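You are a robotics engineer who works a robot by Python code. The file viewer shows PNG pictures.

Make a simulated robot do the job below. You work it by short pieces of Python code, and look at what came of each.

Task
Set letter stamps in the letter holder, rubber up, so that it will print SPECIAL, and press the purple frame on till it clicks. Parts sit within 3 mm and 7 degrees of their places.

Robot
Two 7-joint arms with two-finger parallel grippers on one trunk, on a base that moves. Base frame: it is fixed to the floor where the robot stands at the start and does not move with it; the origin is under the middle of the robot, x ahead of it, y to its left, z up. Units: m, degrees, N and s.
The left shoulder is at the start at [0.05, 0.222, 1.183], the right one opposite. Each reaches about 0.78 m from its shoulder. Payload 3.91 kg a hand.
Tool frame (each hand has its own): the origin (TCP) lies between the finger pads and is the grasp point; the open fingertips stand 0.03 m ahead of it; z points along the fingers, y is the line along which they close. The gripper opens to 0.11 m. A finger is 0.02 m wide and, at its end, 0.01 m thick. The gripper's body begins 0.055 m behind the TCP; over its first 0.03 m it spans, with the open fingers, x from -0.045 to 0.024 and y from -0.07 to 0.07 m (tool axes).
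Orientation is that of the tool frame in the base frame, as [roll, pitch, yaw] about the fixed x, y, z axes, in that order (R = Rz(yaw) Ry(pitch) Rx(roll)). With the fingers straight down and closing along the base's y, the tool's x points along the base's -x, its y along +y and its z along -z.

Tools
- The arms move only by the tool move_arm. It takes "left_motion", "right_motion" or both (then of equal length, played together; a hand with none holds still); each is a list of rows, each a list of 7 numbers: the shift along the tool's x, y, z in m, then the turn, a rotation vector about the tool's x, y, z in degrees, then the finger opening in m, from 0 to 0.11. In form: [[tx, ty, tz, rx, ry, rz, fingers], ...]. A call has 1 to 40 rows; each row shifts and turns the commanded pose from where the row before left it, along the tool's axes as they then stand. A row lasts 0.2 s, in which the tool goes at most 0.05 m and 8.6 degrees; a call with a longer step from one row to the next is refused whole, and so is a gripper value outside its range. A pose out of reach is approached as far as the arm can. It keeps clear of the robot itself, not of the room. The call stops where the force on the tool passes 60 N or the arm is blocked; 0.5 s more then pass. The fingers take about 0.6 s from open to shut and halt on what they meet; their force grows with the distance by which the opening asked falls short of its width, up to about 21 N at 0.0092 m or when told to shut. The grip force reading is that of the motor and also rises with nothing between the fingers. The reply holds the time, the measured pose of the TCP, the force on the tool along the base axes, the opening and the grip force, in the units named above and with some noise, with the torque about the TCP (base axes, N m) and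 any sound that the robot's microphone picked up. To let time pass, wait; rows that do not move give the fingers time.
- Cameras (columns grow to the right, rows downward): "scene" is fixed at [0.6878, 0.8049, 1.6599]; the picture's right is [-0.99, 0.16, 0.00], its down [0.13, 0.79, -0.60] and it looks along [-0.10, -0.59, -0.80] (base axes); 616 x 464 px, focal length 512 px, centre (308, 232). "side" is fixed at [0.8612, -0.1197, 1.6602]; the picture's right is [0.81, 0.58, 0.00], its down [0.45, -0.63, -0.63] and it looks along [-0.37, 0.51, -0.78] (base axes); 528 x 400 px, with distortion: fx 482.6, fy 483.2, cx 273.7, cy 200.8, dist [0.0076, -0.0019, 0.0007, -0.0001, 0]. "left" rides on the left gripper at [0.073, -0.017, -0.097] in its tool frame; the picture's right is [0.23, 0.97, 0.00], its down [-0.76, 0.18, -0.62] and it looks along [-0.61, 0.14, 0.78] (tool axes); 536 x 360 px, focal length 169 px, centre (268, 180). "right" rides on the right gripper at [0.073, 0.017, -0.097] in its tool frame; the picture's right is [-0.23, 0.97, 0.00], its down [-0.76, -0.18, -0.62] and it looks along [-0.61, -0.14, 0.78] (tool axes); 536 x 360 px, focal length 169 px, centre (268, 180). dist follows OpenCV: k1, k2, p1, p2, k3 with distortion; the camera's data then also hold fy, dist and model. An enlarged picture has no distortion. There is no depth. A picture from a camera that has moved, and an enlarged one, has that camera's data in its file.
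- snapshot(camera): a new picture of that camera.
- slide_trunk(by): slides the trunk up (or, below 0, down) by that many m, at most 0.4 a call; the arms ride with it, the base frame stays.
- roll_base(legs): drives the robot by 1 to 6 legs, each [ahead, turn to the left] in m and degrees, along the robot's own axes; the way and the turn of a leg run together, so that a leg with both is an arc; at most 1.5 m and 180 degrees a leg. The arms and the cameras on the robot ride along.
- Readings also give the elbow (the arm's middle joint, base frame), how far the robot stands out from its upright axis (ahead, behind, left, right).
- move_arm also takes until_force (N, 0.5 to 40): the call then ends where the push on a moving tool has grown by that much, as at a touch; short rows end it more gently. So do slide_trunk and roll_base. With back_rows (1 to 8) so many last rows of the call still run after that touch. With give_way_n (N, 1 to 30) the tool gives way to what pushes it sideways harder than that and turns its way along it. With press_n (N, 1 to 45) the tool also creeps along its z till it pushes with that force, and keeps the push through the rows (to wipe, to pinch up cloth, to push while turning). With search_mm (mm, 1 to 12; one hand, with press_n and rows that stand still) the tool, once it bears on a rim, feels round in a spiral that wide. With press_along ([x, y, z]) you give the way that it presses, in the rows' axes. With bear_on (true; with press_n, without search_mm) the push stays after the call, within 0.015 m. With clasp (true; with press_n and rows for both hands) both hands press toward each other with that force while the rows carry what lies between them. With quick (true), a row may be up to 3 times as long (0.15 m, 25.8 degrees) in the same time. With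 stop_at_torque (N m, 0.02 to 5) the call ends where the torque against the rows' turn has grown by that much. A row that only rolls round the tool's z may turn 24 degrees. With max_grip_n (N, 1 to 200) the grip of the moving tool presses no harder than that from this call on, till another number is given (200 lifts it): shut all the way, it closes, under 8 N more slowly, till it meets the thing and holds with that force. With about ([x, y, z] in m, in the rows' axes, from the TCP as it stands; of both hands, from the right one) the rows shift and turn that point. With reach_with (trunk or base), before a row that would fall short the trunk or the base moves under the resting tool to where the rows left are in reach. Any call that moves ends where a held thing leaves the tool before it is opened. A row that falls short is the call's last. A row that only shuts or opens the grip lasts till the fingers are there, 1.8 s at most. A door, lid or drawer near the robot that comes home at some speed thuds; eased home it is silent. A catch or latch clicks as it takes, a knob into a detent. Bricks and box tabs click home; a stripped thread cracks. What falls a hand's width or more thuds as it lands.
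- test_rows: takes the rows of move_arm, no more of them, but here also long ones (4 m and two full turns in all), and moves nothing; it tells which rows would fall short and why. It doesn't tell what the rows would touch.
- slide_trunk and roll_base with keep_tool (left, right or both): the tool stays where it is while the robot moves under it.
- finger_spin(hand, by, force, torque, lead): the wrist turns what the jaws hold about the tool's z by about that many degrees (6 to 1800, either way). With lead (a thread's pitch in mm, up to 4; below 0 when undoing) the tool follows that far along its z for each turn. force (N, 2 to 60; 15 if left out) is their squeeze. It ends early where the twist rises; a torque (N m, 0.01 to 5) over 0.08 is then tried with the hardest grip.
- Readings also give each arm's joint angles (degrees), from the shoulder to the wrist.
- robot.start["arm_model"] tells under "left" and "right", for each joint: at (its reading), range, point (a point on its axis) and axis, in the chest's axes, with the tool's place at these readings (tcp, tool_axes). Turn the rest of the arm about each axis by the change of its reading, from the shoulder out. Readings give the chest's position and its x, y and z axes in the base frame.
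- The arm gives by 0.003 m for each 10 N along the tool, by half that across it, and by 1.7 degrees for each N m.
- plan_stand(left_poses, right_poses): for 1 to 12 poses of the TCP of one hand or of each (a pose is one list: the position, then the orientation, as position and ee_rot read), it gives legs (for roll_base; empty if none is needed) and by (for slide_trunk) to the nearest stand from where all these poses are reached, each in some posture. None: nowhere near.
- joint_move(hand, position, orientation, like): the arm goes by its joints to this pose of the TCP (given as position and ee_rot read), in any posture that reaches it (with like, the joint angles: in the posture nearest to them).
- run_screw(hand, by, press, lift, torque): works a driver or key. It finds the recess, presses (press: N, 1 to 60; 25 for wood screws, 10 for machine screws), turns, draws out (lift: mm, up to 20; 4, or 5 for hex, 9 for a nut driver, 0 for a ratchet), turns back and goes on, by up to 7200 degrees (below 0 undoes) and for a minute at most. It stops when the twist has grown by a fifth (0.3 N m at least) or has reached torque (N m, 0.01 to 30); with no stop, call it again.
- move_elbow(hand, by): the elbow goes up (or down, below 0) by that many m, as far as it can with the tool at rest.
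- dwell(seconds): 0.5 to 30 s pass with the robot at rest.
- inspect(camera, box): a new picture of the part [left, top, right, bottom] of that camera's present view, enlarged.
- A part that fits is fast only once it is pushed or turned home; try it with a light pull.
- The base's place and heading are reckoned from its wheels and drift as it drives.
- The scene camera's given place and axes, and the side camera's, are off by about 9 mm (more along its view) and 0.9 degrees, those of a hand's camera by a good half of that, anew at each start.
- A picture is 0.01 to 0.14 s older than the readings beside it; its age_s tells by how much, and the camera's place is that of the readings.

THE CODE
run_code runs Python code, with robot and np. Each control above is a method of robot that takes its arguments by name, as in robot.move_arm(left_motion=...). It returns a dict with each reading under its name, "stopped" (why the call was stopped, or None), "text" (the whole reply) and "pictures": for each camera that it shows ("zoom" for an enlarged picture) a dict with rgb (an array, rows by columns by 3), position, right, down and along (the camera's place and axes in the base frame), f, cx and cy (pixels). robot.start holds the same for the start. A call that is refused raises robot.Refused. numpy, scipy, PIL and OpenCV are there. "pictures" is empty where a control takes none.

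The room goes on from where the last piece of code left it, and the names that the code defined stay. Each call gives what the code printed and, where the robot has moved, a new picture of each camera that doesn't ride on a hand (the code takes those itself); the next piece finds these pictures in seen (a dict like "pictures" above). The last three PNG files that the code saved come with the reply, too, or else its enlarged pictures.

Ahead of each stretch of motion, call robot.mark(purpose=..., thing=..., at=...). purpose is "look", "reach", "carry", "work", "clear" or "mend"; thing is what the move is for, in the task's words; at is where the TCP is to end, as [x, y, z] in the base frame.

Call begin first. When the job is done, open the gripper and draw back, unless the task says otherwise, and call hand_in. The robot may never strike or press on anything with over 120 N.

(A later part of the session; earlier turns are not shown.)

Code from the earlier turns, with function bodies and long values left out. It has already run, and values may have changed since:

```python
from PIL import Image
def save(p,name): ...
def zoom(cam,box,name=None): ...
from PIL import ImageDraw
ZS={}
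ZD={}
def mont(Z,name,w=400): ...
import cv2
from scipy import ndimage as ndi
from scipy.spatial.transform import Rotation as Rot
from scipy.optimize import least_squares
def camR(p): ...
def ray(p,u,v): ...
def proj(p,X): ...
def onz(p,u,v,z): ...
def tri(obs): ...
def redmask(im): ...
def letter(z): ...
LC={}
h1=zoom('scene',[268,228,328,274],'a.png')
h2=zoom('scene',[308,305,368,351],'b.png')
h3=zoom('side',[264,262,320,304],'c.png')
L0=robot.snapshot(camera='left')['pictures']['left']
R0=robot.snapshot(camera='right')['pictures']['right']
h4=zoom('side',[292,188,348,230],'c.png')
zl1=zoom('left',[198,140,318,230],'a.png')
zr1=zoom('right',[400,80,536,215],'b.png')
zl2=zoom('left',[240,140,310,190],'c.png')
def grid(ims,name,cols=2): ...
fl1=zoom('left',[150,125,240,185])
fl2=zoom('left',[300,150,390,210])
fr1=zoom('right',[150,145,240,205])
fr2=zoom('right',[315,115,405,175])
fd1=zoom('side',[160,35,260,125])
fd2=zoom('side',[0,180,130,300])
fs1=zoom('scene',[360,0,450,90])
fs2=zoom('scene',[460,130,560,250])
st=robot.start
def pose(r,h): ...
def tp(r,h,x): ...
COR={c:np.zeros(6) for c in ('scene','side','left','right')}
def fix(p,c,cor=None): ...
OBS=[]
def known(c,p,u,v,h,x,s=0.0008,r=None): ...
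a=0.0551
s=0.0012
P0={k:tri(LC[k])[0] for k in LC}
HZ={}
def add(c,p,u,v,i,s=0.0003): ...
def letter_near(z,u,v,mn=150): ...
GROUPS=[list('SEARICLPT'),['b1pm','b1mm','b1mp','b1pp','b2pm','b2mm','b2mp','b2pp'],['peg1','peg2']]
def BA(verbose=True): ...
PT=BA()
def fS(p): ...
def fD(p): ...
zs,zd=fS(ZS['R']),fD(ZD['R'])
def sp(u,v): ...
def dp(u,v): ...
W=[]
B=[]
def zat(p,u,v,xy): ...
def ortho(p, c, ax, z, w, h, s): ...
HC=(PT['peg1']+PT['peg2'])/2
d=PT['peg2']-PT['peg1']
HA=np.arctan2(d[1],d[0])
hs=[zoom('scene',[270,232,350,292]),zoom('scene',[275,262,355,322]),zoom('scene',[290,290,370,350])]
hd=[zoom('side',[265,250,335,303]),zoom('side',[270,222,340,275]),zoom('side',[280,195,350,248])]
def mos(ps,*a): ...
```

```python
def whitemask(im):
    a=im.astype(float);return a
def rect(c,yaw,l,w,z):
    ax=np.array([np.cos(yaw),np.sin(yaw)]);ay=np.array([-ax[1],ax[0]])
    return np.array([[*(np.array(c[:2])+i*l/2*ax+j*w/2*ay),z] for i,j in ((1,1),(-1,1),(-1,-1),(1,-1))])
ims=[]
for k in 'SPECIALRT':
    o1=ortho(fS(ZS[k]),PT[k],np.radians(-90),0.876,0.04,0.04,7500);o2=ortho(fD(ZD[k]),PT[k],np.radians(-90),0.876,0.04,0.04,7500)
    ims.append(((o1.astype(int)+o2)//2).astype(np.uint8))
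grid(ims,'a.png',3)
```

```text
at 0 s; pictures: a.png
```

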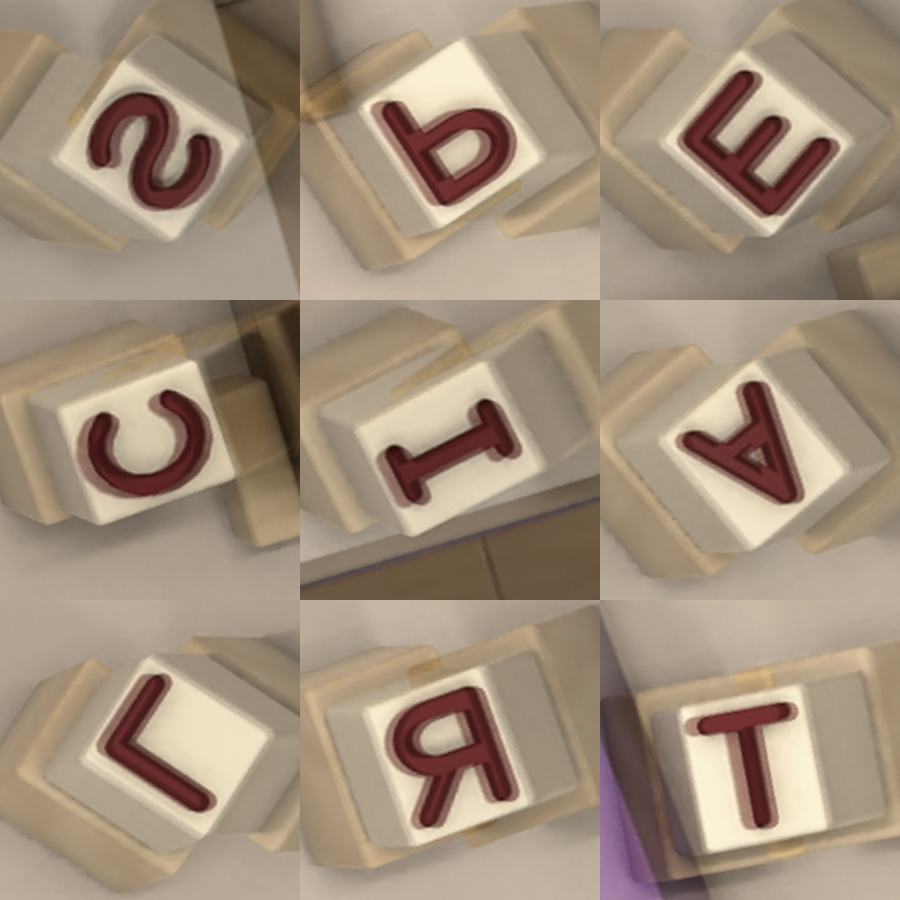

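```python
corn={'S':[(127,62),(245,137),(173,240),(57,156)],'P':[(463,38),(543,160),(440,230),(358,105)],'E':[(749,50),(855,143),(768,237),(664,141)],
'C':[(57,407),(194,360),(236,477),(100,525)],'I':[(355,428),(486,362),(544,466),(412,538)],'A':[(755,360),(852,467),(754,552),(657,440)],'L':[(152,655),(272,735),(205,840),(82,760)]}
UP0={'S':-124,'P':-146.8,'E':-131.8,'C':-71,'I':-62.2,'A':-138.3,'L':-123.5}
ST={}
for k,cs in corn.items():
    c=np.mean(cs,0)%300-150
    ST[k]=np.array([PT[k][0]-c[1]/7500,PT[k][1]-c[0]/7500,np.radians(UP0[k])]);print(k,ST[k])
S0=fS(st['pictures']['scene']);D0=fD(st['pictures']['side'])
print('table corners',onz(D0,217,333,0.845),onz(D0,335,63,0.845),onz(D0,511,95,0.845))
print('board',onz(S0,312,194,0.851),onz(S0,422,371,0.851),onz(S0,111,264,0.851))
print('wheels',onz(S0,487,342,0.1),onz(S0,450,246,0.1),onz(D0,125,320,0.1))
print('knee L',tri([(S0,470,277),(D0,112,300)]))
print('shelf',onz(S0,333,131,0),onz(S0,467,72,0),onz(S0,108,200,0))
f1=zoom('scene',[285,358,345,404]);f2=zoom('scene',[190,412,250,458]);f3=zoom('side',[340,182,396,224]);f4=zoom('side',[405,195,461,237])
grid([f1['rgb'],f2['rgb']],'a.png');grid([f3['rgb'],f4['rgb']],'b.png')
```

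```text
S [ 0.6018  0.1691 -2.1642]
P [ 0.7835  0.459  -2.5621]
E [ 0.6621  0.3006 -2.3003]
C [ 0.5482  0.4676 -1.2392]
I [ 0.4974  0.3843 -1.0856]
A [ 0.7231  0.3315 -2.4138]
L [ 0.8554  0.3973 -2.1555]
table corners [0.5598 0.1141 0.845 ] [0.314  0.9272 0.845 ] [0.7661 1.0724 0.845 ]
board [0.5567 0.1235 0.851 ] [0.4387 0.5248 0.851 ] [0.9545 0.2381 0.851 ]
wheels [-0.0254  0.2043  0.1   ] [-0.0262 -0.182   0.1   ] [-0.0026  0.1743  0.1   ]
knee L (array([0.1004, 0.1347, 0.426 ]), [np.float64(0.0011053042973335591), np.float64(0.001105304297333459)])
shelf [ 0.2664 -0.9584  0.    ] [-0.5111 -1.2991  0.    ] [ 1.2757 -0.6806  0.    ]
at 0 s; pictures: a.png, b.png
```

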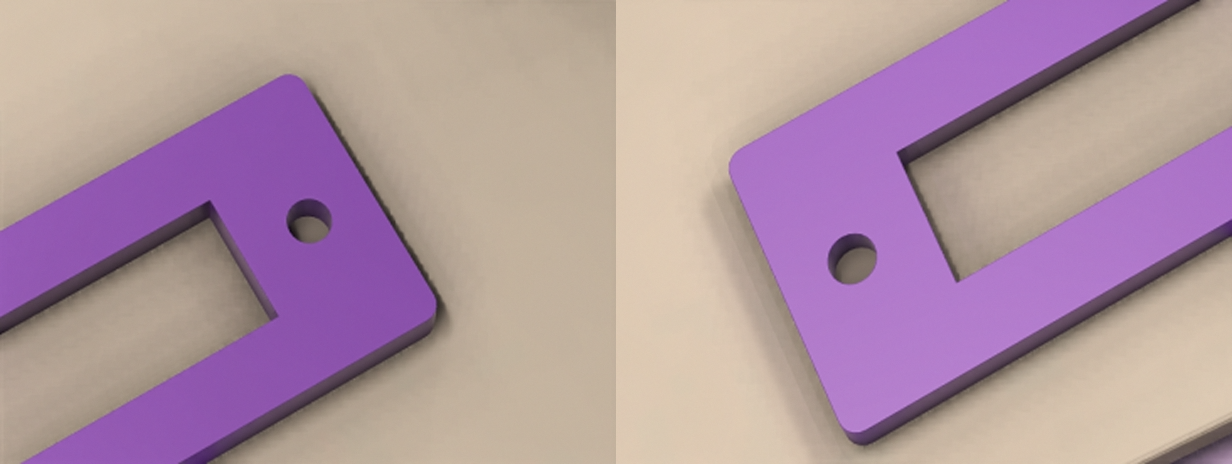

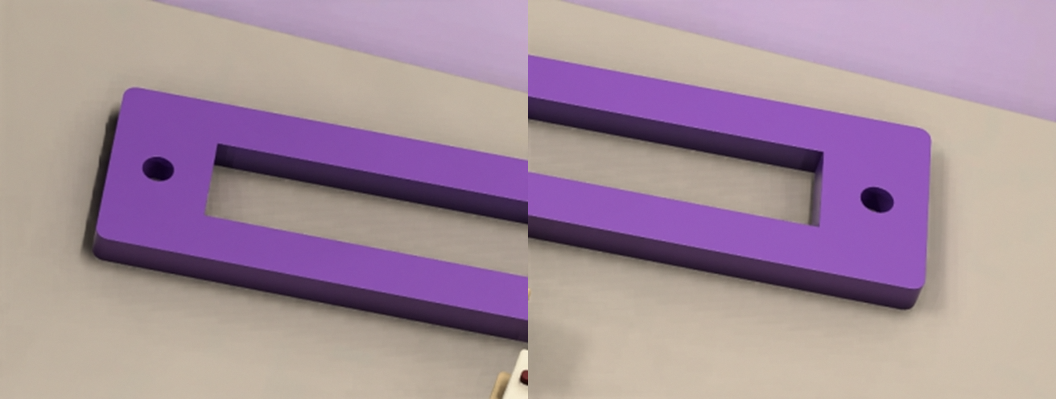

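```python
for i,(a_,b_) in {'fh1':((309,221),(158,169)),'fw1m':((210,200),(205,215)),'fw1p':((278,317),(217,143))}.items():
    add('scene',f1,*a_,i);add('side',f3,*b_,i)
for i,(a_,b_) in {'fh2':((852-616,259),(877-528,200)),'fw2m':((896-616,152),(819-528,227)),'fw2p':((957-616,283),(823-528,151))}.items():
    add('scene',f2,*a_,i);add('side',f4,*b_,i)
GROUPS.append(['fh1','fh2','fw1m','fw1p','fw2m','fw2p'])
PT=BA(False)
for k in GROUPS[-1]: print(k,PT[k])
FC=(PT['fh1']+PT['fh2'])/2;d=PT['fh2']-PT['fh1'];FA=np.arctan2(d[1],d[0]);print(FC,np.degrees(FA),np.linalg.norm(d))
print('win',np.linalg.norm(PT['fw1m']-PT['fw1p']),np.linalg.norm(PT['fw2m']-PT['fw2p']),np.linalg.norm(PT['fw1m']-PT['fw2m']))
grid([mos([fS(f1),fS(f2)],FC,FA,FC[2],0.24,0.07,5000),mos([fD(f3),fD(f4)],FC,FA,FC[2],0.24,0.07,5000)],'a.png',1)
AM=st['arm_model']
def fk(h,q):
    m=AM[h];R=np.eye(3);t=np.zeros(3);pts=[];axs=[]
    for j in range(7):
        ax=np.array(m['axis'][j]);ax=ax/np.linalg.norm(ax);p=np.array(m['point'][j])
        pts.append(R@p+t);axs.append(R@ax)
        Rj=Rot.from_rotvec(ax*np.radians(q[j]-m['at'][j])).as_matrix()
        t=t+R@(p-Rj@p);R=R@Rj
    return R@np.array(m['tcp'])+t,R@np.array(m['tool_axes']).T,np.array(pts),np.array(axs)
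def Rdown(ydeg):
    a=np.radians(ydeg);y=np.array([np.cos(a),np.sin(a),0]);z=np.array([0,0,-1.]);return np.array([np.cross(y,z),y,z]).T
def eul(R): return Rot.from_matrix(R).as_euler('xyz',degrees=True).tolist()
HC=(PT['peg1']+PT['peg2'])/2; d=PT['peg2']-PT['peg1'];HA=np.arctan2(d[1],d[0])
hu=np.array([np.cos(HA),np.sin(HA),0])
ps=[[*ST[k][:2],0.897,*eul(Rdown(np.degrees(ST[k][2])%180))] for k in 'SPECIAL']
ps+=[[*(HC+hu*s)[:2],0.903,*eul(Rdown(196.5))] for s in (-.066,.066)]
ps+=[[*FC[:2],0.882,*eul(Rdown(np.degrees(FA)+90))]]
for h in ('left','right'):
    r=robot.plan_stand(**{h+'_poses':ps});print(h,r.get('text') if isinstance(r,dict) else r)
```

```text
fh1 [0.615  0.5157 0.8582]
fh2 [0.781  0.5801 0.8582]
fw1m [0.6302 0.5101 0.8582]
fw1p [0.6223 0.5302 0.8582]
fw2m [0.7737 0.5656 0.8582]
fw2p [0.7658 0.5859 0.8582]
[0.698  0.5479 0.8582] 21.180647756972213 0.1780138036316011
win 0.02164525292061559 0.021764712898316583 0.1539232400554169
left legs: [[0.0, 18.4], [0.2372, 0.0], [0.0, -33.4]]
by: 0.0
right legs: [[0.0, 63.4], [0.3354, 0.0], [0.0, -3.4]]
by: 0.0
at 0 s; pictures: scene, side, a.png
```

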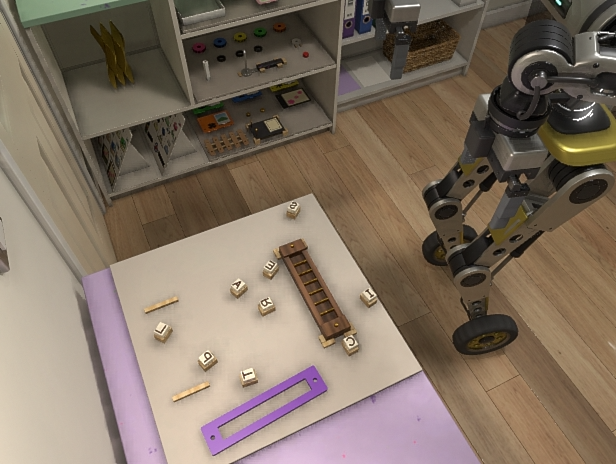

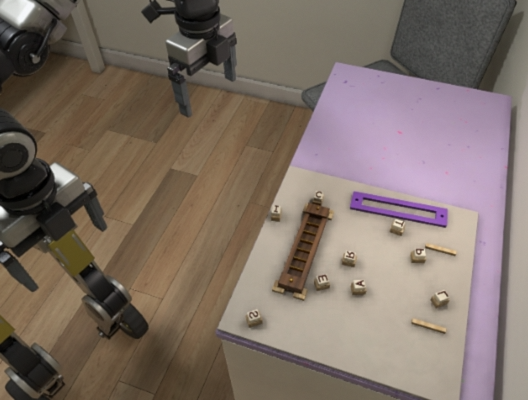

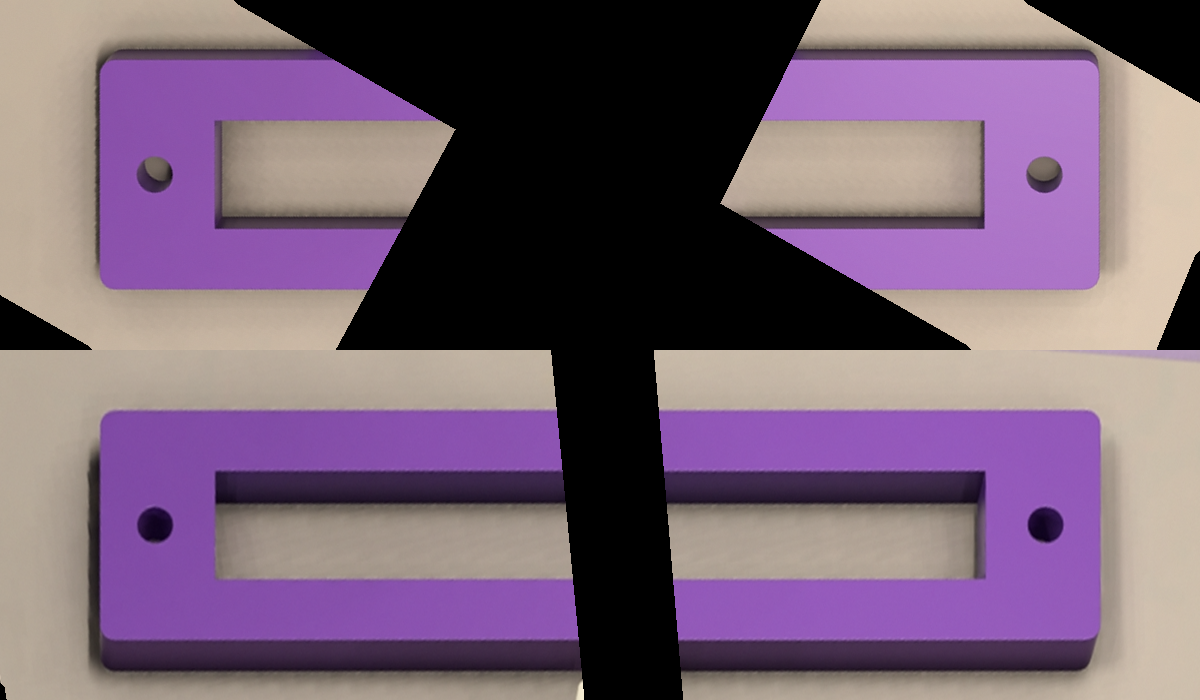

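```python
ims=[]
for k in 'SIEC':
    o=ortho(fS(ZS[k]),ST[k],ST[k][2]-np.pi/2,0.8778,0.03,0.03,10000)
    o2=ortho(fD(ZD[k]),ST[k],ST[k][2]-np.pi/2,0.8778,0.03,0.03,10000)
    ims+=[o,o2,((o.astype(int)+o[::-1,::-1])//2).astype(np.uint8)]
grid(ims,'a.png',3)
def ik(h,p,R,q0,base):
    bx,by,bh,bz=base;Rb=Rot.from_euler('z',bh,degrees=True).as_matrix()
    pl=Rb.T@(np.array(p)-[bx,by,bz]);Rl=Rb.T@R;rg=np.array(AM[h]['range'])
    def r(q):
        t,RR,pts,_=fk(h,q)
        return np.r_[(t-pl)*1000,Rot.from_matrix(RR.T@Rl).as_rotvec()*300,(q-q0)*0.003]
    s=least_squares(r,np.clip(q0,rg[:,0]+3.1,rg[:,1]-3.1),bounds=(rg[:,0]+3,rg[:,1]-3));return s.x,np.linalg.norm(s.fun[:6]),Rb@fk(h,s.x)[2][3]+[bx,by,bz]
base=(0.268,-0.028,-12,1.184);q0=np.array(st['left_joint angles'])
for n,p,y in [('C',ST['C'],19),('Cp',HC,106.5),('S',ST['S'],56),('Sp',HC-.066*hu,16.5),('P',ST['P'],33),('Pp',HC-.044*hu,196.5),('I',ST['I'],118),('L',ST['L'],56.5),('Lp',HC+.066*hu,196.5),('F',FC,111)]:
    q,e,el=ik('left',[p[0],p[1],0.90],Rdown(y),q0,base);print(n,np.round(q),round(e,2),el)
```

```text
C [-63.  50.  62. 113.  72. -90. -72.] 0.0 [0.2605 0.4443 1.0941]
Cp [-49.  59.  43. 126.  68. -93.  42.] 0.0 [0.3235 0.4562 1.0812]
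S [-53. 122.  23. 136.  78. -53.  49.] 0.0 [0.5548 0.3916 1.2679]
Sp [-43.  75.  28. 130.  71. -85. -30.] 0.0 [0.3897 0.4695 1.1218]
P [ 32.  68. -24.  66.  69. -91. -59.] 0.0 [0.4962 0.4301 1.0933]
Pp [ -6. 114. -32. 129.  86. -46. 153.] 0.0 [0.4486 0.444  1.2911]
I [  4. 130. -70. 135.  86. -19.  58.] 0.0 [0.4059 0.4145 1.3621]
L [-63. 137.  -0.  61. 157. -50. -46.] 21.22 [0.6049 0.3335 1.2657]
Lp [-25. 137. -50. 120. 158. -13.  79.] 0.0 [0.5042 0.3678 1.3668]
F [-31.  84.  20.  68.  89. -78.   9.] 0.0 [0.4274 0.4685 1.1517]
at 0 s; pictures: a.png
```

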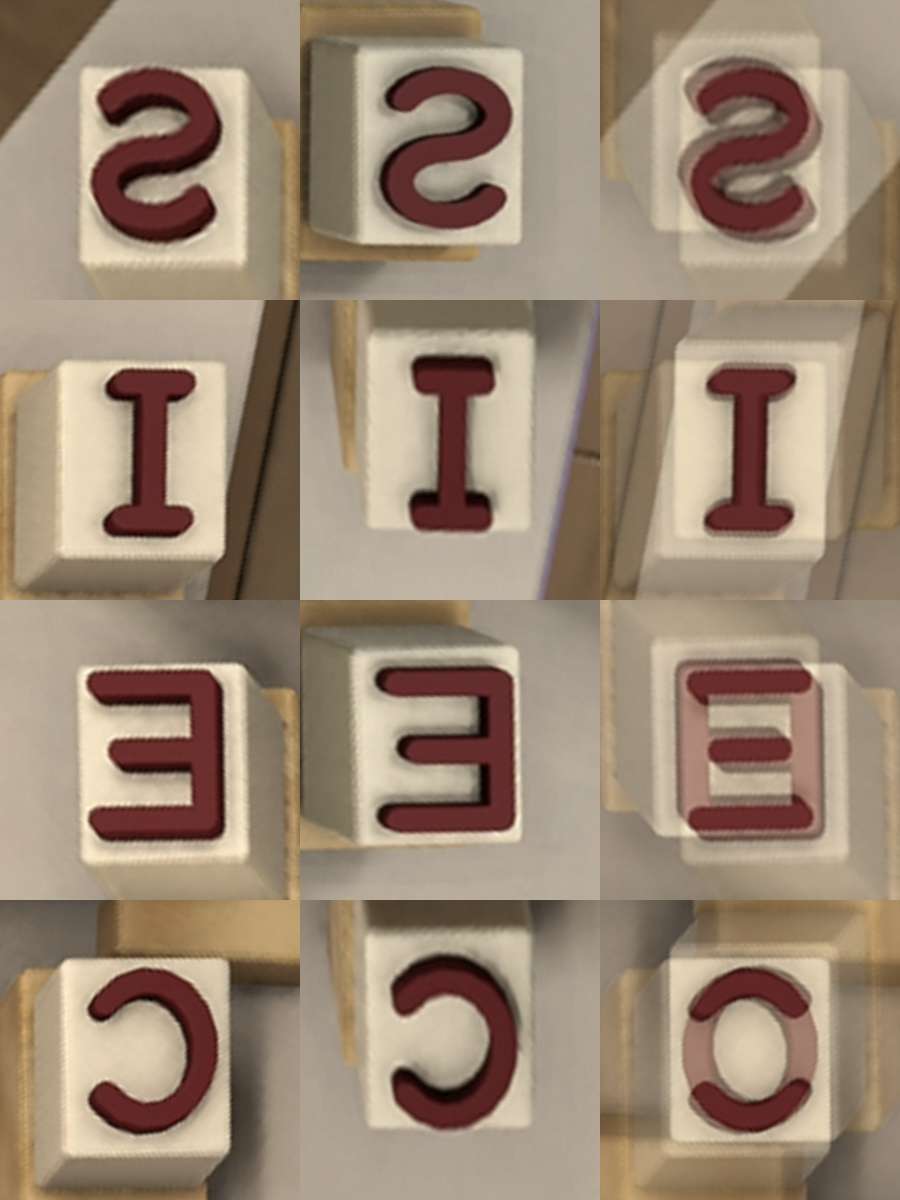

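```python
q,e,el=ik('left',[*ST['L'][:2],0.90],Rdown(56.5),np.array([0,70,10,55,80,-85,-20.]),base);print(np.round(q),e,el)
if e<0.5:
    robot.mark(purpose='reach',thing='letter stamp C (drive up to the table)',at=[0.697,0.262,1.143])
    r=robot.roll_base(legs=[[0.27,-12]]);print(r['text'])
```

```text
[ 49.  49. -22.  51.  48. -97. -38.] 0.0003940848720313127 [0.5702 0.3589 1.0668]
clock: 2.2
left_position: [0.6976, 0.257, 1.1439]
left_ee_rot: [-179.9, 0.1, 167.6]
left_contact_force: [-0.2, -0.9, -0.6]
left_moment: [0.0, 0.0, 0.02]
left_opening: 0.1101
left_grip_force: 0.1
left_joint angles: [-8.7, 119.2, 18.8, 108.2, 120.0, -88.8, 25.0]
left_elbow: [0.4555, 0.4172, 1.3312]
right_position: [0.6627, -0.1049, 1.118]
right_ee_rot: [180.0, 0.0, 167.4]
right_contact_force: [0.3, 0.8, -0.6]
right_moment: [0.0, 0.03, -0.02]
right_opening: 0.1101
right_grip_force: 0.0
right_joint angles: [96.0, 10.2, -73.7, 90.1, -83.8, 107.2, -98.3]
right_elbow: [0.5473, -0.3553, 1.2206]
trunk travel left (down, up): [-0.425, 0.057]
robot x, y, heading: [0.2715, -0.0281, -12.5]
stands out: [0.449, 0.293, 0.551, 0.317]
chest position: [0.2662, -0.0315, 1.1834]
chest axes: [[0.9765, -0.2153, -0.0003], [0.2153, 0.9765, -0.0001], [0.0003, 0.0, 1.0]]
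at 2 s; pictures: scene, side
```

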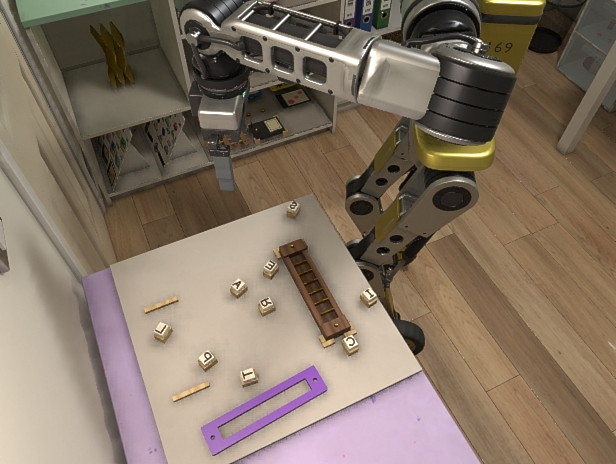

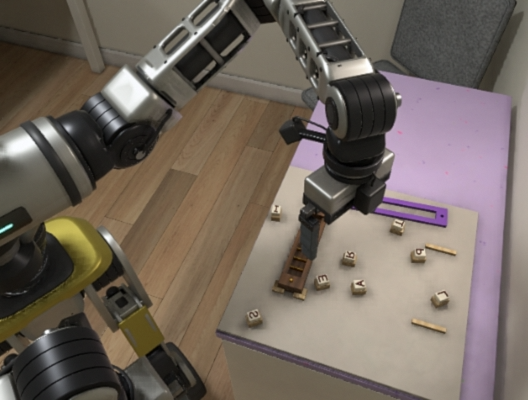

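```python
r1=r
rs=robot.snapshot(camera='left');L1=rs['pictures']['left'];print(rs.keys());print({k:v for k,v in L1.items() if k!='rgb'})
Image.fromarray(L1['rgb']).resize((1072,720),Image.LANCZOS).save('a.png')
def fL(p): return fix(p,'left')
for k in PT: print(k,proj(fL(L1),PT[k])[0])
g1=zoom('scene',[195,130,275,200]);g2=zoom('side',[285,195,365,265])
def mark(p,X,rad=3):
    im=Image.fromarray(p['rgb']).copy();d=ImageDraw.Draw(im)
    for u,v in proj(p,X): d.ellipse([u-rad,v-rad,u+rad,v+rad],outline=(0,255,0))
    return im
tips=[tp(r1,'left',[x,y,.03]) for x in(-.01,.01) for y in (-.0551,.0551)]
grid([mark(fS(g1),tips),mark(fD(g2),tips)],'b.png')
```

```text
dict_keys(['stopped', 'text', 'taken', 'pictures'])
{'position': array([0.6235, 0.256 , 1.2386]), 'right': array([-0.0123,  0.9999,  0.0004]), 'down': array([0.7826, 0.0094, 0.6225]), 'along': array([ 0.6225,  0.008 , -0.7826]), 'f': 169.4, 'cx': 268.0, 'cy': 180.0, 'age_s': 0.02}
A [304.0181 110.5135]
C [416.6783 -17.939 ]
E [292.3226  74.9786]
I [372.0118 -79.9053]
L [323.8211 164.196 ]
P [356.1899 137.1593]
R [329.8901  86.1842]
S [213.7179  31.1152]
T [384.3725 110.5641]
b1mm [262.3868  28.8342]
b1mp [275.8625  23.5493]
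b1pm [269.7477  61.7627]
b1pp [282.648   57.1644]
b2mm [378.8505 -16.0749]
b2mp [396.5862 -23.0841]
b2pm [375.3369  24.3168]
b2pp [391.4321  19.0383]
fh1 [415.3596  43.8957]
fh2 [403.9149 134.0201]
fw1m [407.6513  54.5889]
fw1p [421.2162  49.1885]
fw2m [399.3581 131.0153]
fw2p [409.7837 127.772 ]
peg1 [272.3496  43.8057]
peg2 [388.7231   0.7847]
at 2 s; pictures: a.png, b.png
```

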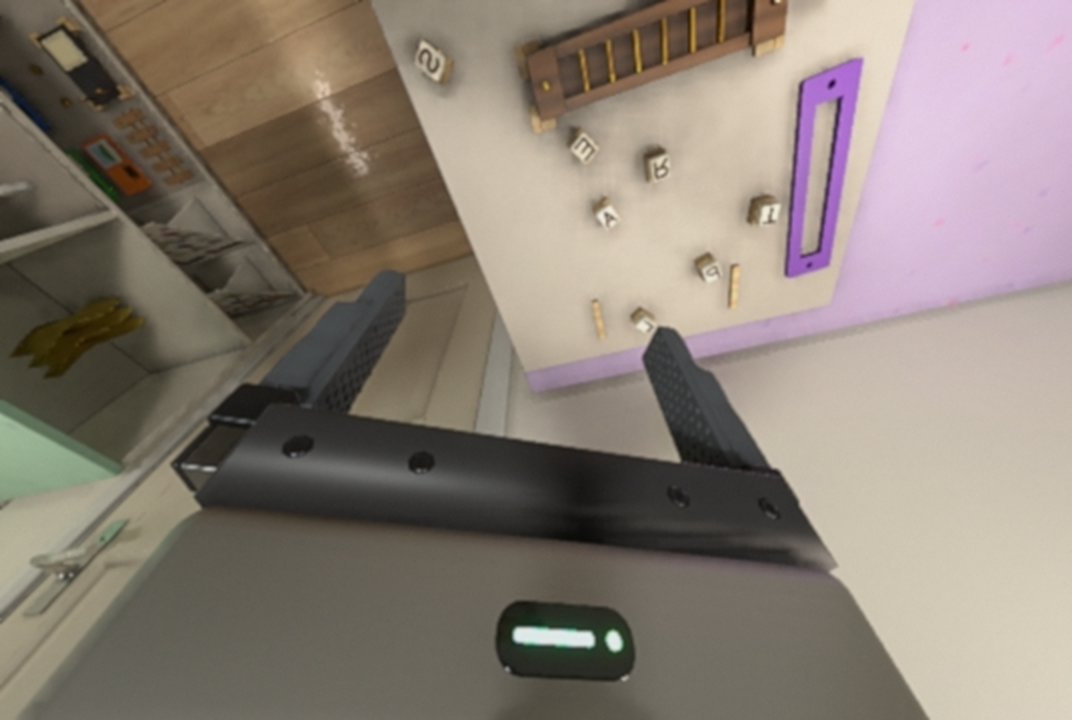

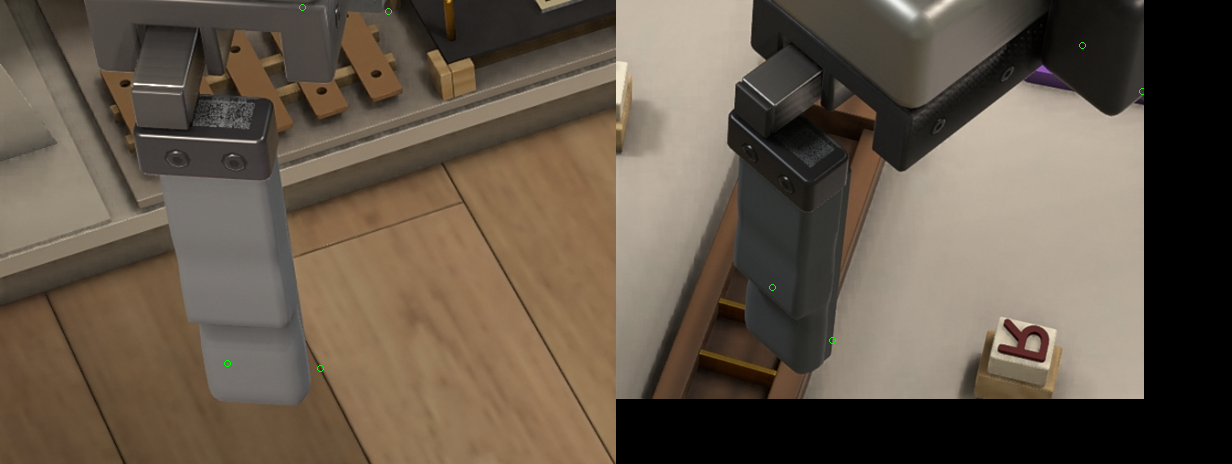

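```python
print(rs['text'],rs['taken'])
for i in range(3):
    p=robot.snapshot(camera='left')['pictures']['left'];print(p['position'],p['along'],p['age_s'])
print(tp(r1,'left',[0.073,-0.017,-0.097]))
def hz(p0,X,half=24,cam='left'):
    u,v=proj(fix(p0,cam),X)[0];hh=half*360/536
    u=np.clip(u,half,536-half);v=np.clip(v,hh,360-hh)
    return zoom(cam,[float(u-half),float(v-hh),float(u+half),float(v+hh)])
H1={k:hz(L1,PT[k]) for k in ['S','E','A','R','P','T','L','peg1','fh1','fh2']}
for k,z in H1.items(): print(k,z['position'],z['f'])
grid([mark(fL(z),[PT[k]]).crop((118,30,418,330)) for k,z in H1.items()],'a.png',4)
```

```text
taken 
[0.6235 0.256  1.2386] [ 0.6225  0.008  -0.7826] 0.02
[0.6235 0.256  1.2386] [ 0.6225  0.008  -0.7826] 0.02
[0.6235 0.256  1.2386] [ 0.6225  0.008  -0.7826] 0.02
[0.6225 0.2563 1.2408]
S [0.6235 0.256  1.2386] 1891.1
E [0.6235 0.256  1.2386] 1891.1
A [0.6235 0.256  1.2386] 1891.1
R [0.6235 0.256  1.2386] 1891.1
P [0.6235 0.256  1.2386] 1887.6
T [0.6235 0.256  1.2386] 1887.6
L [0.6235 0.256  1.2386] 1891.1
peg1 [0.6235 0.256  1.2386] 1891.1
fh1 [0.6235 0.256  1.2386] 1891.1
fh2 [0.6235 0.256  1.2386] 1891.1
at 2 s; pictures: a.png
```

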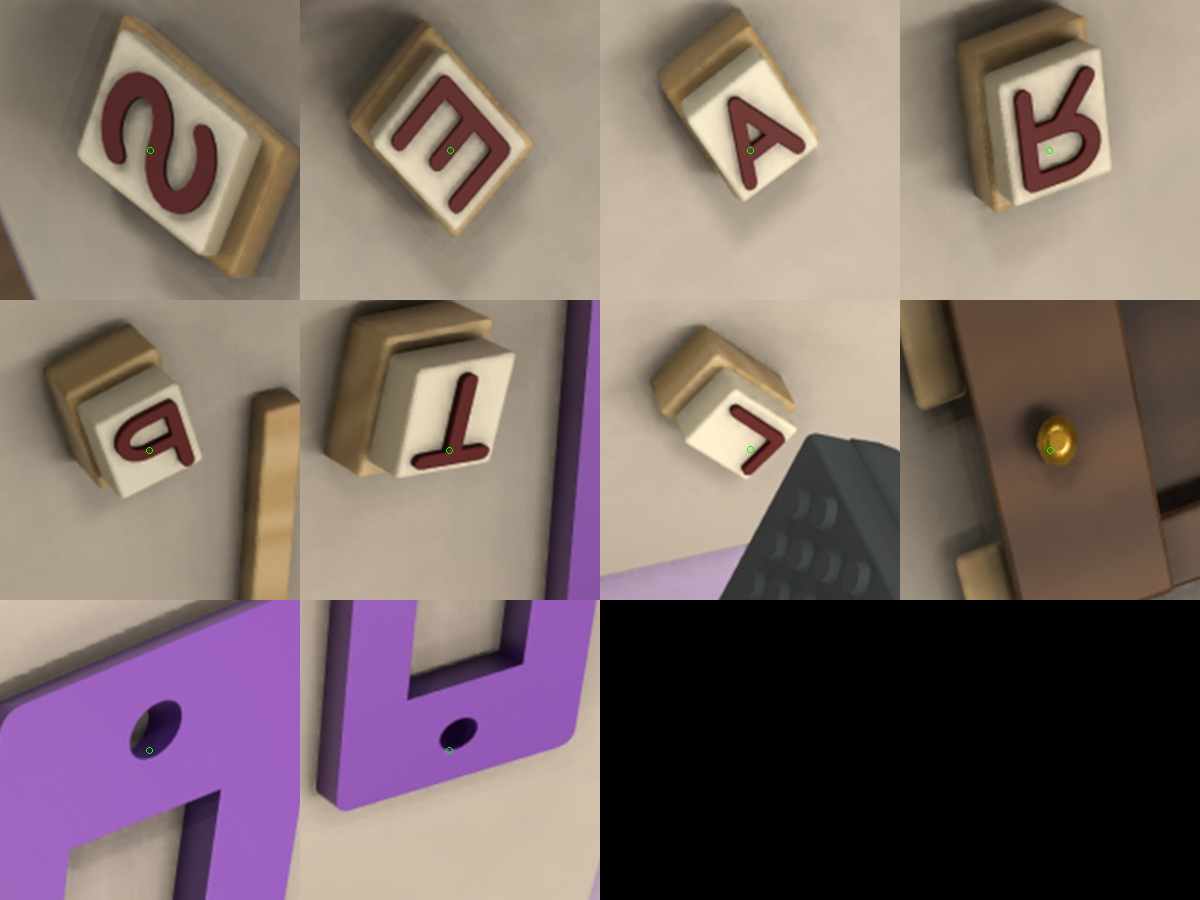

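```python
def orth(R): U,_,Vt=np.linalg.svd(R);return U@Vt
HE0={}
for h,p0,t in (('left',L0,[0.073,-0.017,-0.097]),('right',R0,[0.073,0.017,-0.097])):
    HE0[h]=(np.array(t),orth(pose(st,h)[1].T@camR(p0)))
STN={}
def station(n,r,pic,h='left',ep=1):
    p,R=pose(r,h);t,Rc=HE0[h];R2=orth(camR(pic))@Rc.T;p2=pic['position']-R2@t
    STN[n]=dict(p=(p+p2)/2,R=orth(R+R2),ep=ep,h=h,d=np.zeros(6));return p2-p
print(station('l0',st,L0,'left',0),station('r0',st,R0,'right',0),station('l1',r1,L1))
O2=[] # cam,pic,u,v,station or None,point(id | ('tool',station,xyz)),sigma
for c,p,u,v,i,s in OBS:
    sn={'left':'l0','right':'r0'}.get(c)
    if not isinstance(i,str):
        h=min(('left','right'),key=lambda h:np.linalg.norm(pose(st,h)[0]-i));pp,RR=pose(st,h)
        i=('tool',h[0]+'0',RR.T@(i-pp));s=0.0004 if sn else 0.001
    O2.append((c,p,u,v,sn,i,s))
for k in 'SEARPTL': O2.append(('left',H1[k],*letter_near(H1[k],275,170),'l1',k,0.0003))
for k,(u,v) in {'peg1':(1057-900,441-300),'fh1':(156,730-600),'fh2':(458-300,734-600)}.items(): O2.append(('left',H1[k],u+118,v+30,'l1',k,0.0003))
O2.append(('left',H1['fh1'],221+118,189+30,'l1','fw1p',.0003));O2.append(('left',H1['fh1'],69+118,250+30,'l1','fw1m',.0003))
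O2.append(('left',H1['fh2'],108+118,100+30,'l1','fw2m',.0003));O2.append(('left',H1['fh2'],224+118,63+30,'l1','fw2p',.0003))
ODO=np.zeros(3);PIV=np.array([0.65,0.35,0])
def toW(p,R,odo=None):
    odo=ODO if odo is None else odo
    Rz=Rot.from_rotvec([0,0,odo[2]]).as_matrix();return Rz@(p-PIV)+PIV+[odo[0],odo[1],0],Rz@R
def stpose(n,d=None,odo=None):
    s=STN[n];d=s['d'] if d is None else d
    p,R=s['p']+d[:3],Rot.from_rotvec(d[3:]).as_matrix()@s['R']
    return toW(p,R,odo) if s['ep'] else (p,R)
def handcam(pic,p,R,h='left',cor=None):
    cor=COR[h] if cor is None else cor;t,Rc=HE0[h];q=dict(pic)
    q['position']=p+R@(t+Rc@cor[:3]);q['right'],q['down'],q['along']=(R@Rc@Rot.from_rotvec(cor[3:]).as_matrix()).T;return q
def hc(pic,n): return handcam(pic,*stpose(n),STN[n]['h'])
def BA2(verbose=True):
    global ODO
    ids=sorted({o[5] for o in O2 if isinstance(o[5],str)});cams=list(COR);sn=list(STN);ix={k:i for i,k in enumerate(ids)}
    D=np.array([[(o[2]-o[1]['cx'])/o[1]['f'],(o[3]-o[1]['cy'])/o[1]['f'],1] for o in O2]);D/=np.linalg.norm(D,axis=1)[:,None]
    S=np.array([o[6] for o in O2]);n0=27+6*len(sn);key=[o[4] or o[0] for o in O2]
    def geo(x):
        C=dict(zip(cams,x[:24].reshape(4,6)));odo=x[24:27];d=x[27:n0].reshape(-1,6);X=x[n0:].reshape(-1,3)
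        sp={n:stpose(n,d[i],odo) for i,n in enumerate(sn)};cp={}
        for c in('scene','side'): q=fix(st['pictures'][c],c,C[c]);cp[c]=(q['position'],camR(q))
        for n in sn: h=STN[n]['h'];q=handcam({},*sp[n],h,C[h]);cp[n]=(q['position'],camR(q))
        XX=np.array([X[ix[o[5]]] if isinstance(o[5],str) else sp[o[5][1]][0]+sp[o[5][1]][1]@o[5][2] for o in O2])
        Ps=np.array([cp[k][0] for k in key]);Rs=np.array([cp[k][1] for k in key])
        return np.cross(np.einsum('nji,nj->ni',Rs,XX-Ps),D),C,odo,d,X
    def res(x):
        e,C,odo,d,X=geo(x);r=[(e/S[:,None]).ravel(),odo/[.005,.005,.01],(d/np.array([.0006]*3+[.0012]*3)).ravel()]
        for j,c in enumerate(cams): r.append(C[c]/((1 if j<2 else .55)*np.array([.005,.005,.008,.009,.009,.009])))
        for g in GROUPS:
            zz=np.array([X[ix[i],2] for i in g if i in ix]);r.append((zz-zz.mean())/0.0002)
        return np.concatenate(r)
    x0=np.r_[np.concatenate([COR[c] for c in cams]),ODO,np.concatenate([STN[n]['d'] for n in sn]),np.ravel([PT[i] for i in ids])]
    s=least_squares(res,x0,loss='soft_l1',f_scale=2,x_scale=0.001,max_nfev=25)
    e,C,odo,d,X=geo(s.x);ODO=odo.copy();COR.update({c:C[c].copy() for c in cams})
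    for i,n in enumerate(sn): STN[n]['d']=d[i].copy()
    old=dict(PT);PT.update(dict(zip(ids,X.copy())));sd=np.sqrt(np.diag(np.linalg.inv(s.jac.T@s.jac)))
    if verbose:
        for c in cams: print(c,COR[c][:3]*1000,np.degrees(COR[c][3:]))
        print('odo',ODO[:2]*1000,np.degrees(ODO[2]),sd[24:26]*1000)
        for n in sn: print(n,STN[n]['d'][:3]*1000,np.degrees(STN[n]['d'][3:]))
        for k in ('C','L','peg1','peg2','fh1'): print(k,PT[k],(PT[k]-old[k])*1000,sd[n0+3*ix[k]:n0+3*ix[k]+3]*1000)
        print('rms',1000*np.sqrt((e**2).sum(1).mean()))
        for o,ee in zip(O2,e):
            if np.linalg.norm(ee)>2.2*o[6]: print('big',o[0],o[4],o[5],np.linalg.norm(ee)*1000)
OFF={k:ST[k][:2]-PT[k][:2] for k in ST}
BA2()
```

```text
[-0.      0.0001  0.0005] [0.0005 0.001  0.0006] [ 0.0008 -0.     -0.0024]
scene [ 6.2385 -4.2361  2.958 ] [-0.4176  0.4005 -0.7078]
side [-0.053  -5.6897  4.9175] [-0.0733 -0.394   0.2836]
left [ 1.3835 -2.5893 -4.547 ] [-0.0533 -0.1941  0.1347]
right [0.6775 1.3505 2.0633] [ 0.1849 -0.107  -0.0934]
odo [ 1.0791 -0.6003] -0.3052628758245166 [1.1537 1.0562]
l0 [ 0.0594 -0.3129 -0.1106] [-0.0128 -0.0045 -0.0146]
r0 [ 0.0519  0.3048 -0.2555] [0.0009 0.0149 0.0003]
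l1 [ 0.0155 -0.0085  0.3267] [ 0.0138 -0.0034 -0.0045]
C [0.5466 0.4668 0.878 ] [-0.5355 -0.2824  0.5252] [0.8771 0.9933 1.0008]
L [0.8538 0.4011 0.8779] [-1.2896  0.1609  0.5112] [1.4409 1.1986 1.0091]
peg1 [0.6163 0.2644 0.8805] [-0.5154  0.3228  0.5444] [0.8551 0.8012 1.0127]
peg2 [0.5656 0.4344 0.8804] [-0.5616 -0.1912  0.5416] [0.8815 0.9513 1.0124]
fh1 [0.6143 0.5154 0.8587] [-0.7441 -0.3389  0.5273] [1.0384 1.1461 1.0853]
rms 0.41397453548093704
at 2 s; pictures: none, as the robot has not moved
```

```python
def upd():
    global HC,HA,hu,hv,FC,FA
    HC=(PT['peg1']+PT['peg2'])/2; d=PT['peg2']-PT['peg1'];HA=np.arctan2(d[1],d[0]);hu=np.array([np.cos(HA),np.sin(HA),0]);hv=np.array([np.sin(HA),-np.cos(HA),0])
    FC=(PT['fh1']+PT['fh2'])/2;d=PT['fh2']-PT['fh1'];FA=np.arctan2(d[1],d[0])
    for k in ST: ST[k][:2]=PT[k][:2]+OFF[k]
upd()
def ydeg(R): return np.degrees(np.arctan2(R[1,1],R[0,1]))
p,R=stpose('l1');CMD=dict(p=p.copy(),R=R.copy(),y=ydeg(R),g=0.11)
def ss(t): t=np.clip(t,0,1);return t*t*(3-2*t)
def trap(t,a=0.22):
    t=np.clip(t,0,1);v=1/(1-a)
    return np.where(t<a,v*t*t/(2*a),np.where(t>1-a,1-v*(1-t)**2/(2*a),v*(t-a/2)))
def torows(poses):
    p,R=CMD['p'],CMD['R'];rows=[]
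    for q,Q,g in poses:
        rows.append([*(R.T@(q-p)),*Rot.from_matrix(R.T@Q).as_rotvec(degrees=True),g]);p,R=q,Q
    return [[float(x) for x in r] for r in rows]
def flow(p1,y1,g1,top=None,h=(0,1),gs=(0,1),n0=3,vmax=0.04):
    # smooth way: sideways part and turn in the span h, rising to top first and sinking last
    p0,y0,g0=CMD['p'],CMD['y'],CMD['g'];p1=np.array(p1,float);tilt=Rot.from_matrix(Rdown(y0).T@CMD['R']).as_rotvec()
    for n in range(n0,41):
        ps=[]
        for t in np.arange(1,n+1)/n:
            s=float(trap((t-h[0])/(h[1]-h[0])));q=p0+(p1-p0)*s
            if top is None: q[2]=p0[2]+(p1[2]-p0[2])*trap(t)
            else: q[2]=p0[2]+(top-p0[2])*ss(t/0.35)+(p1[2]-top)*ss((t-0.6)/0.4)
            ps.append((q,Rdown(y0+(y1-y0)*s)@Rot.from_rotvec(tilt*(1-t)).as_matrix(),g0+(g1-g0)*float(np.clip((t-gs[0])/(gs[1]-gs[0]),0,1))))
        rw=np.array(torows(ps))
        if np.linalg.norm(rw[:,:3],axis=1).max()<=vmax and np.linalg.norm(rw[:,3:6],axis=1).max()<=8.55: return ps,y1
    raise Exception('too long')
def show(r):
    p,R=toW(*pose(r,'left'))
    print('t',r['clock'],'stop',r['stopped'],'| p',p,'err mm',(p-CMD['p'])*1000,'rot err',Rot.from_matrix(R@CMD['R'].T).as_rotvec(degrees=True))
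    print('  F',r['left_contact_force'],'M',r['left_moment'],'open',r['left_opening'],'grip',r['left_grip_force'],'q',r['left_joint angles'],'elbow',r['left_elbow'],'chest',r['chest position'])
    std=('clock','left_','right_','trunk travel','robot x','stands out','chest ')
    for l in r['text'].split('\n'):
        if not l.startswith(std): print('  >>',l)
def go(plan,**kw):
    global LAST
    ps,y1=plan;r=robot.move_arm(left_motion=torows(ps),**kw);LAST=r
    CMD.update(p=ps[-1][0].copy(),R=ps[-1][1].copy(),y=y1,g=ps[-1][2]);show(r);return r
def test(plan): t=robot.test_rows(left_motion=torows(plan[0]));print(len(plan[0]),'rows:',t['text']);return t
ZT=0.8515; ZG=ZT+0.0165+0.03
yC=np.degrees(ST['C'][2])+90
pl=flow([*ST['C'][:2],ZG+0.028],yC,0.034,h=(0,.9),n0=12);t=test(pl);print({k:v for k,v in t.items() if k not in('text','pictures')})
```

```text
12 rows: every row is in reach
{'stopped': None, 'every row is in reach': ''}
at 2 s; pictures: scene, side
```

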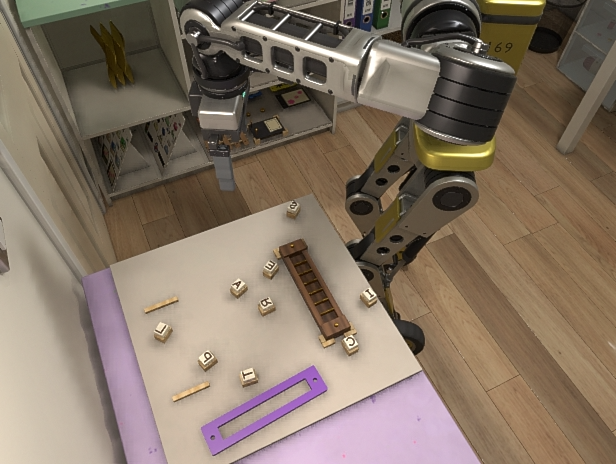

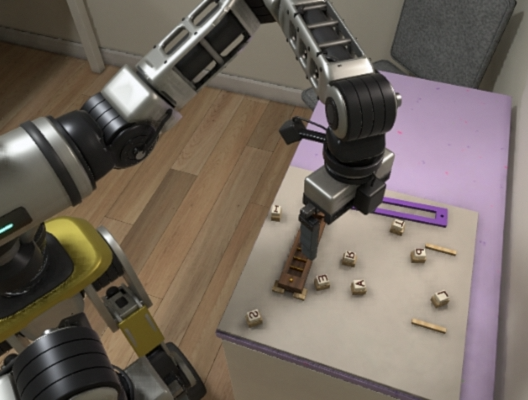

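```python
robot.mark(purpose='reach',thing='letter stamp C',at=[*map(float,ST['C'][:2]),ZG])
r=go(pl)
def look(n):
    pic=robot.snapshot(camera='left')['pictures']['left'];print('cam-reading mm',station(n,LAST,pic)*1000);return pic
def hz(pic,n,X,half=45):
    u,v=proj(hc(pic,n),X)[0];hh=half*360/536
    u=np.clip(u,half,536-half);v=np.clip(v,hh,360-hh)
    return zoom('left',[float(u-half),float(v-hh),float(u+half),float(v+hh)])
L2=look('l2');Image.fromarray(L2['rgb']).resize((1072,720),Image.LANCZOS).save('a.png')
H2={k:hz(L2,'l2',PT[k]) for k in ('C','peg2','fh1','I')}
grid([mark(hc(z,'l2'),list(PT.values())+[stpose('l2')[0]+stpose('l2')[1]@np.array([x,y*r['left_opening']/2,.03]) for x in(-.01,.01) for y in(-1,1)]) for z in H2.values()],'b.png')
```

```text
t 5.3 stop None | p [0.5478 0.4654 0.9258] err mm [ 0.1182 -1.9426 -0.2   ] rot err [-0.3488  0.0914 -0.0058]
  F [-0.6, 0.6, 0.3] M [0.02, -0.02, -0.03] open 0.0343 grip 0.2 q [45.5, 123.6, -83.4, 114.1, 101.2, -52.3, -70.2] elbow [0.3191, 0.4515, 1.2896] chest [0.2664, -0.0312, 1.1841]
  >> left joints allow a turn about the tool's z of: [100.0, -280.0]
cam-reading mm [ 0.3548  1.3128 -0.6635]
at 5 s; pictures: scene, side, a.png, b.png
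```

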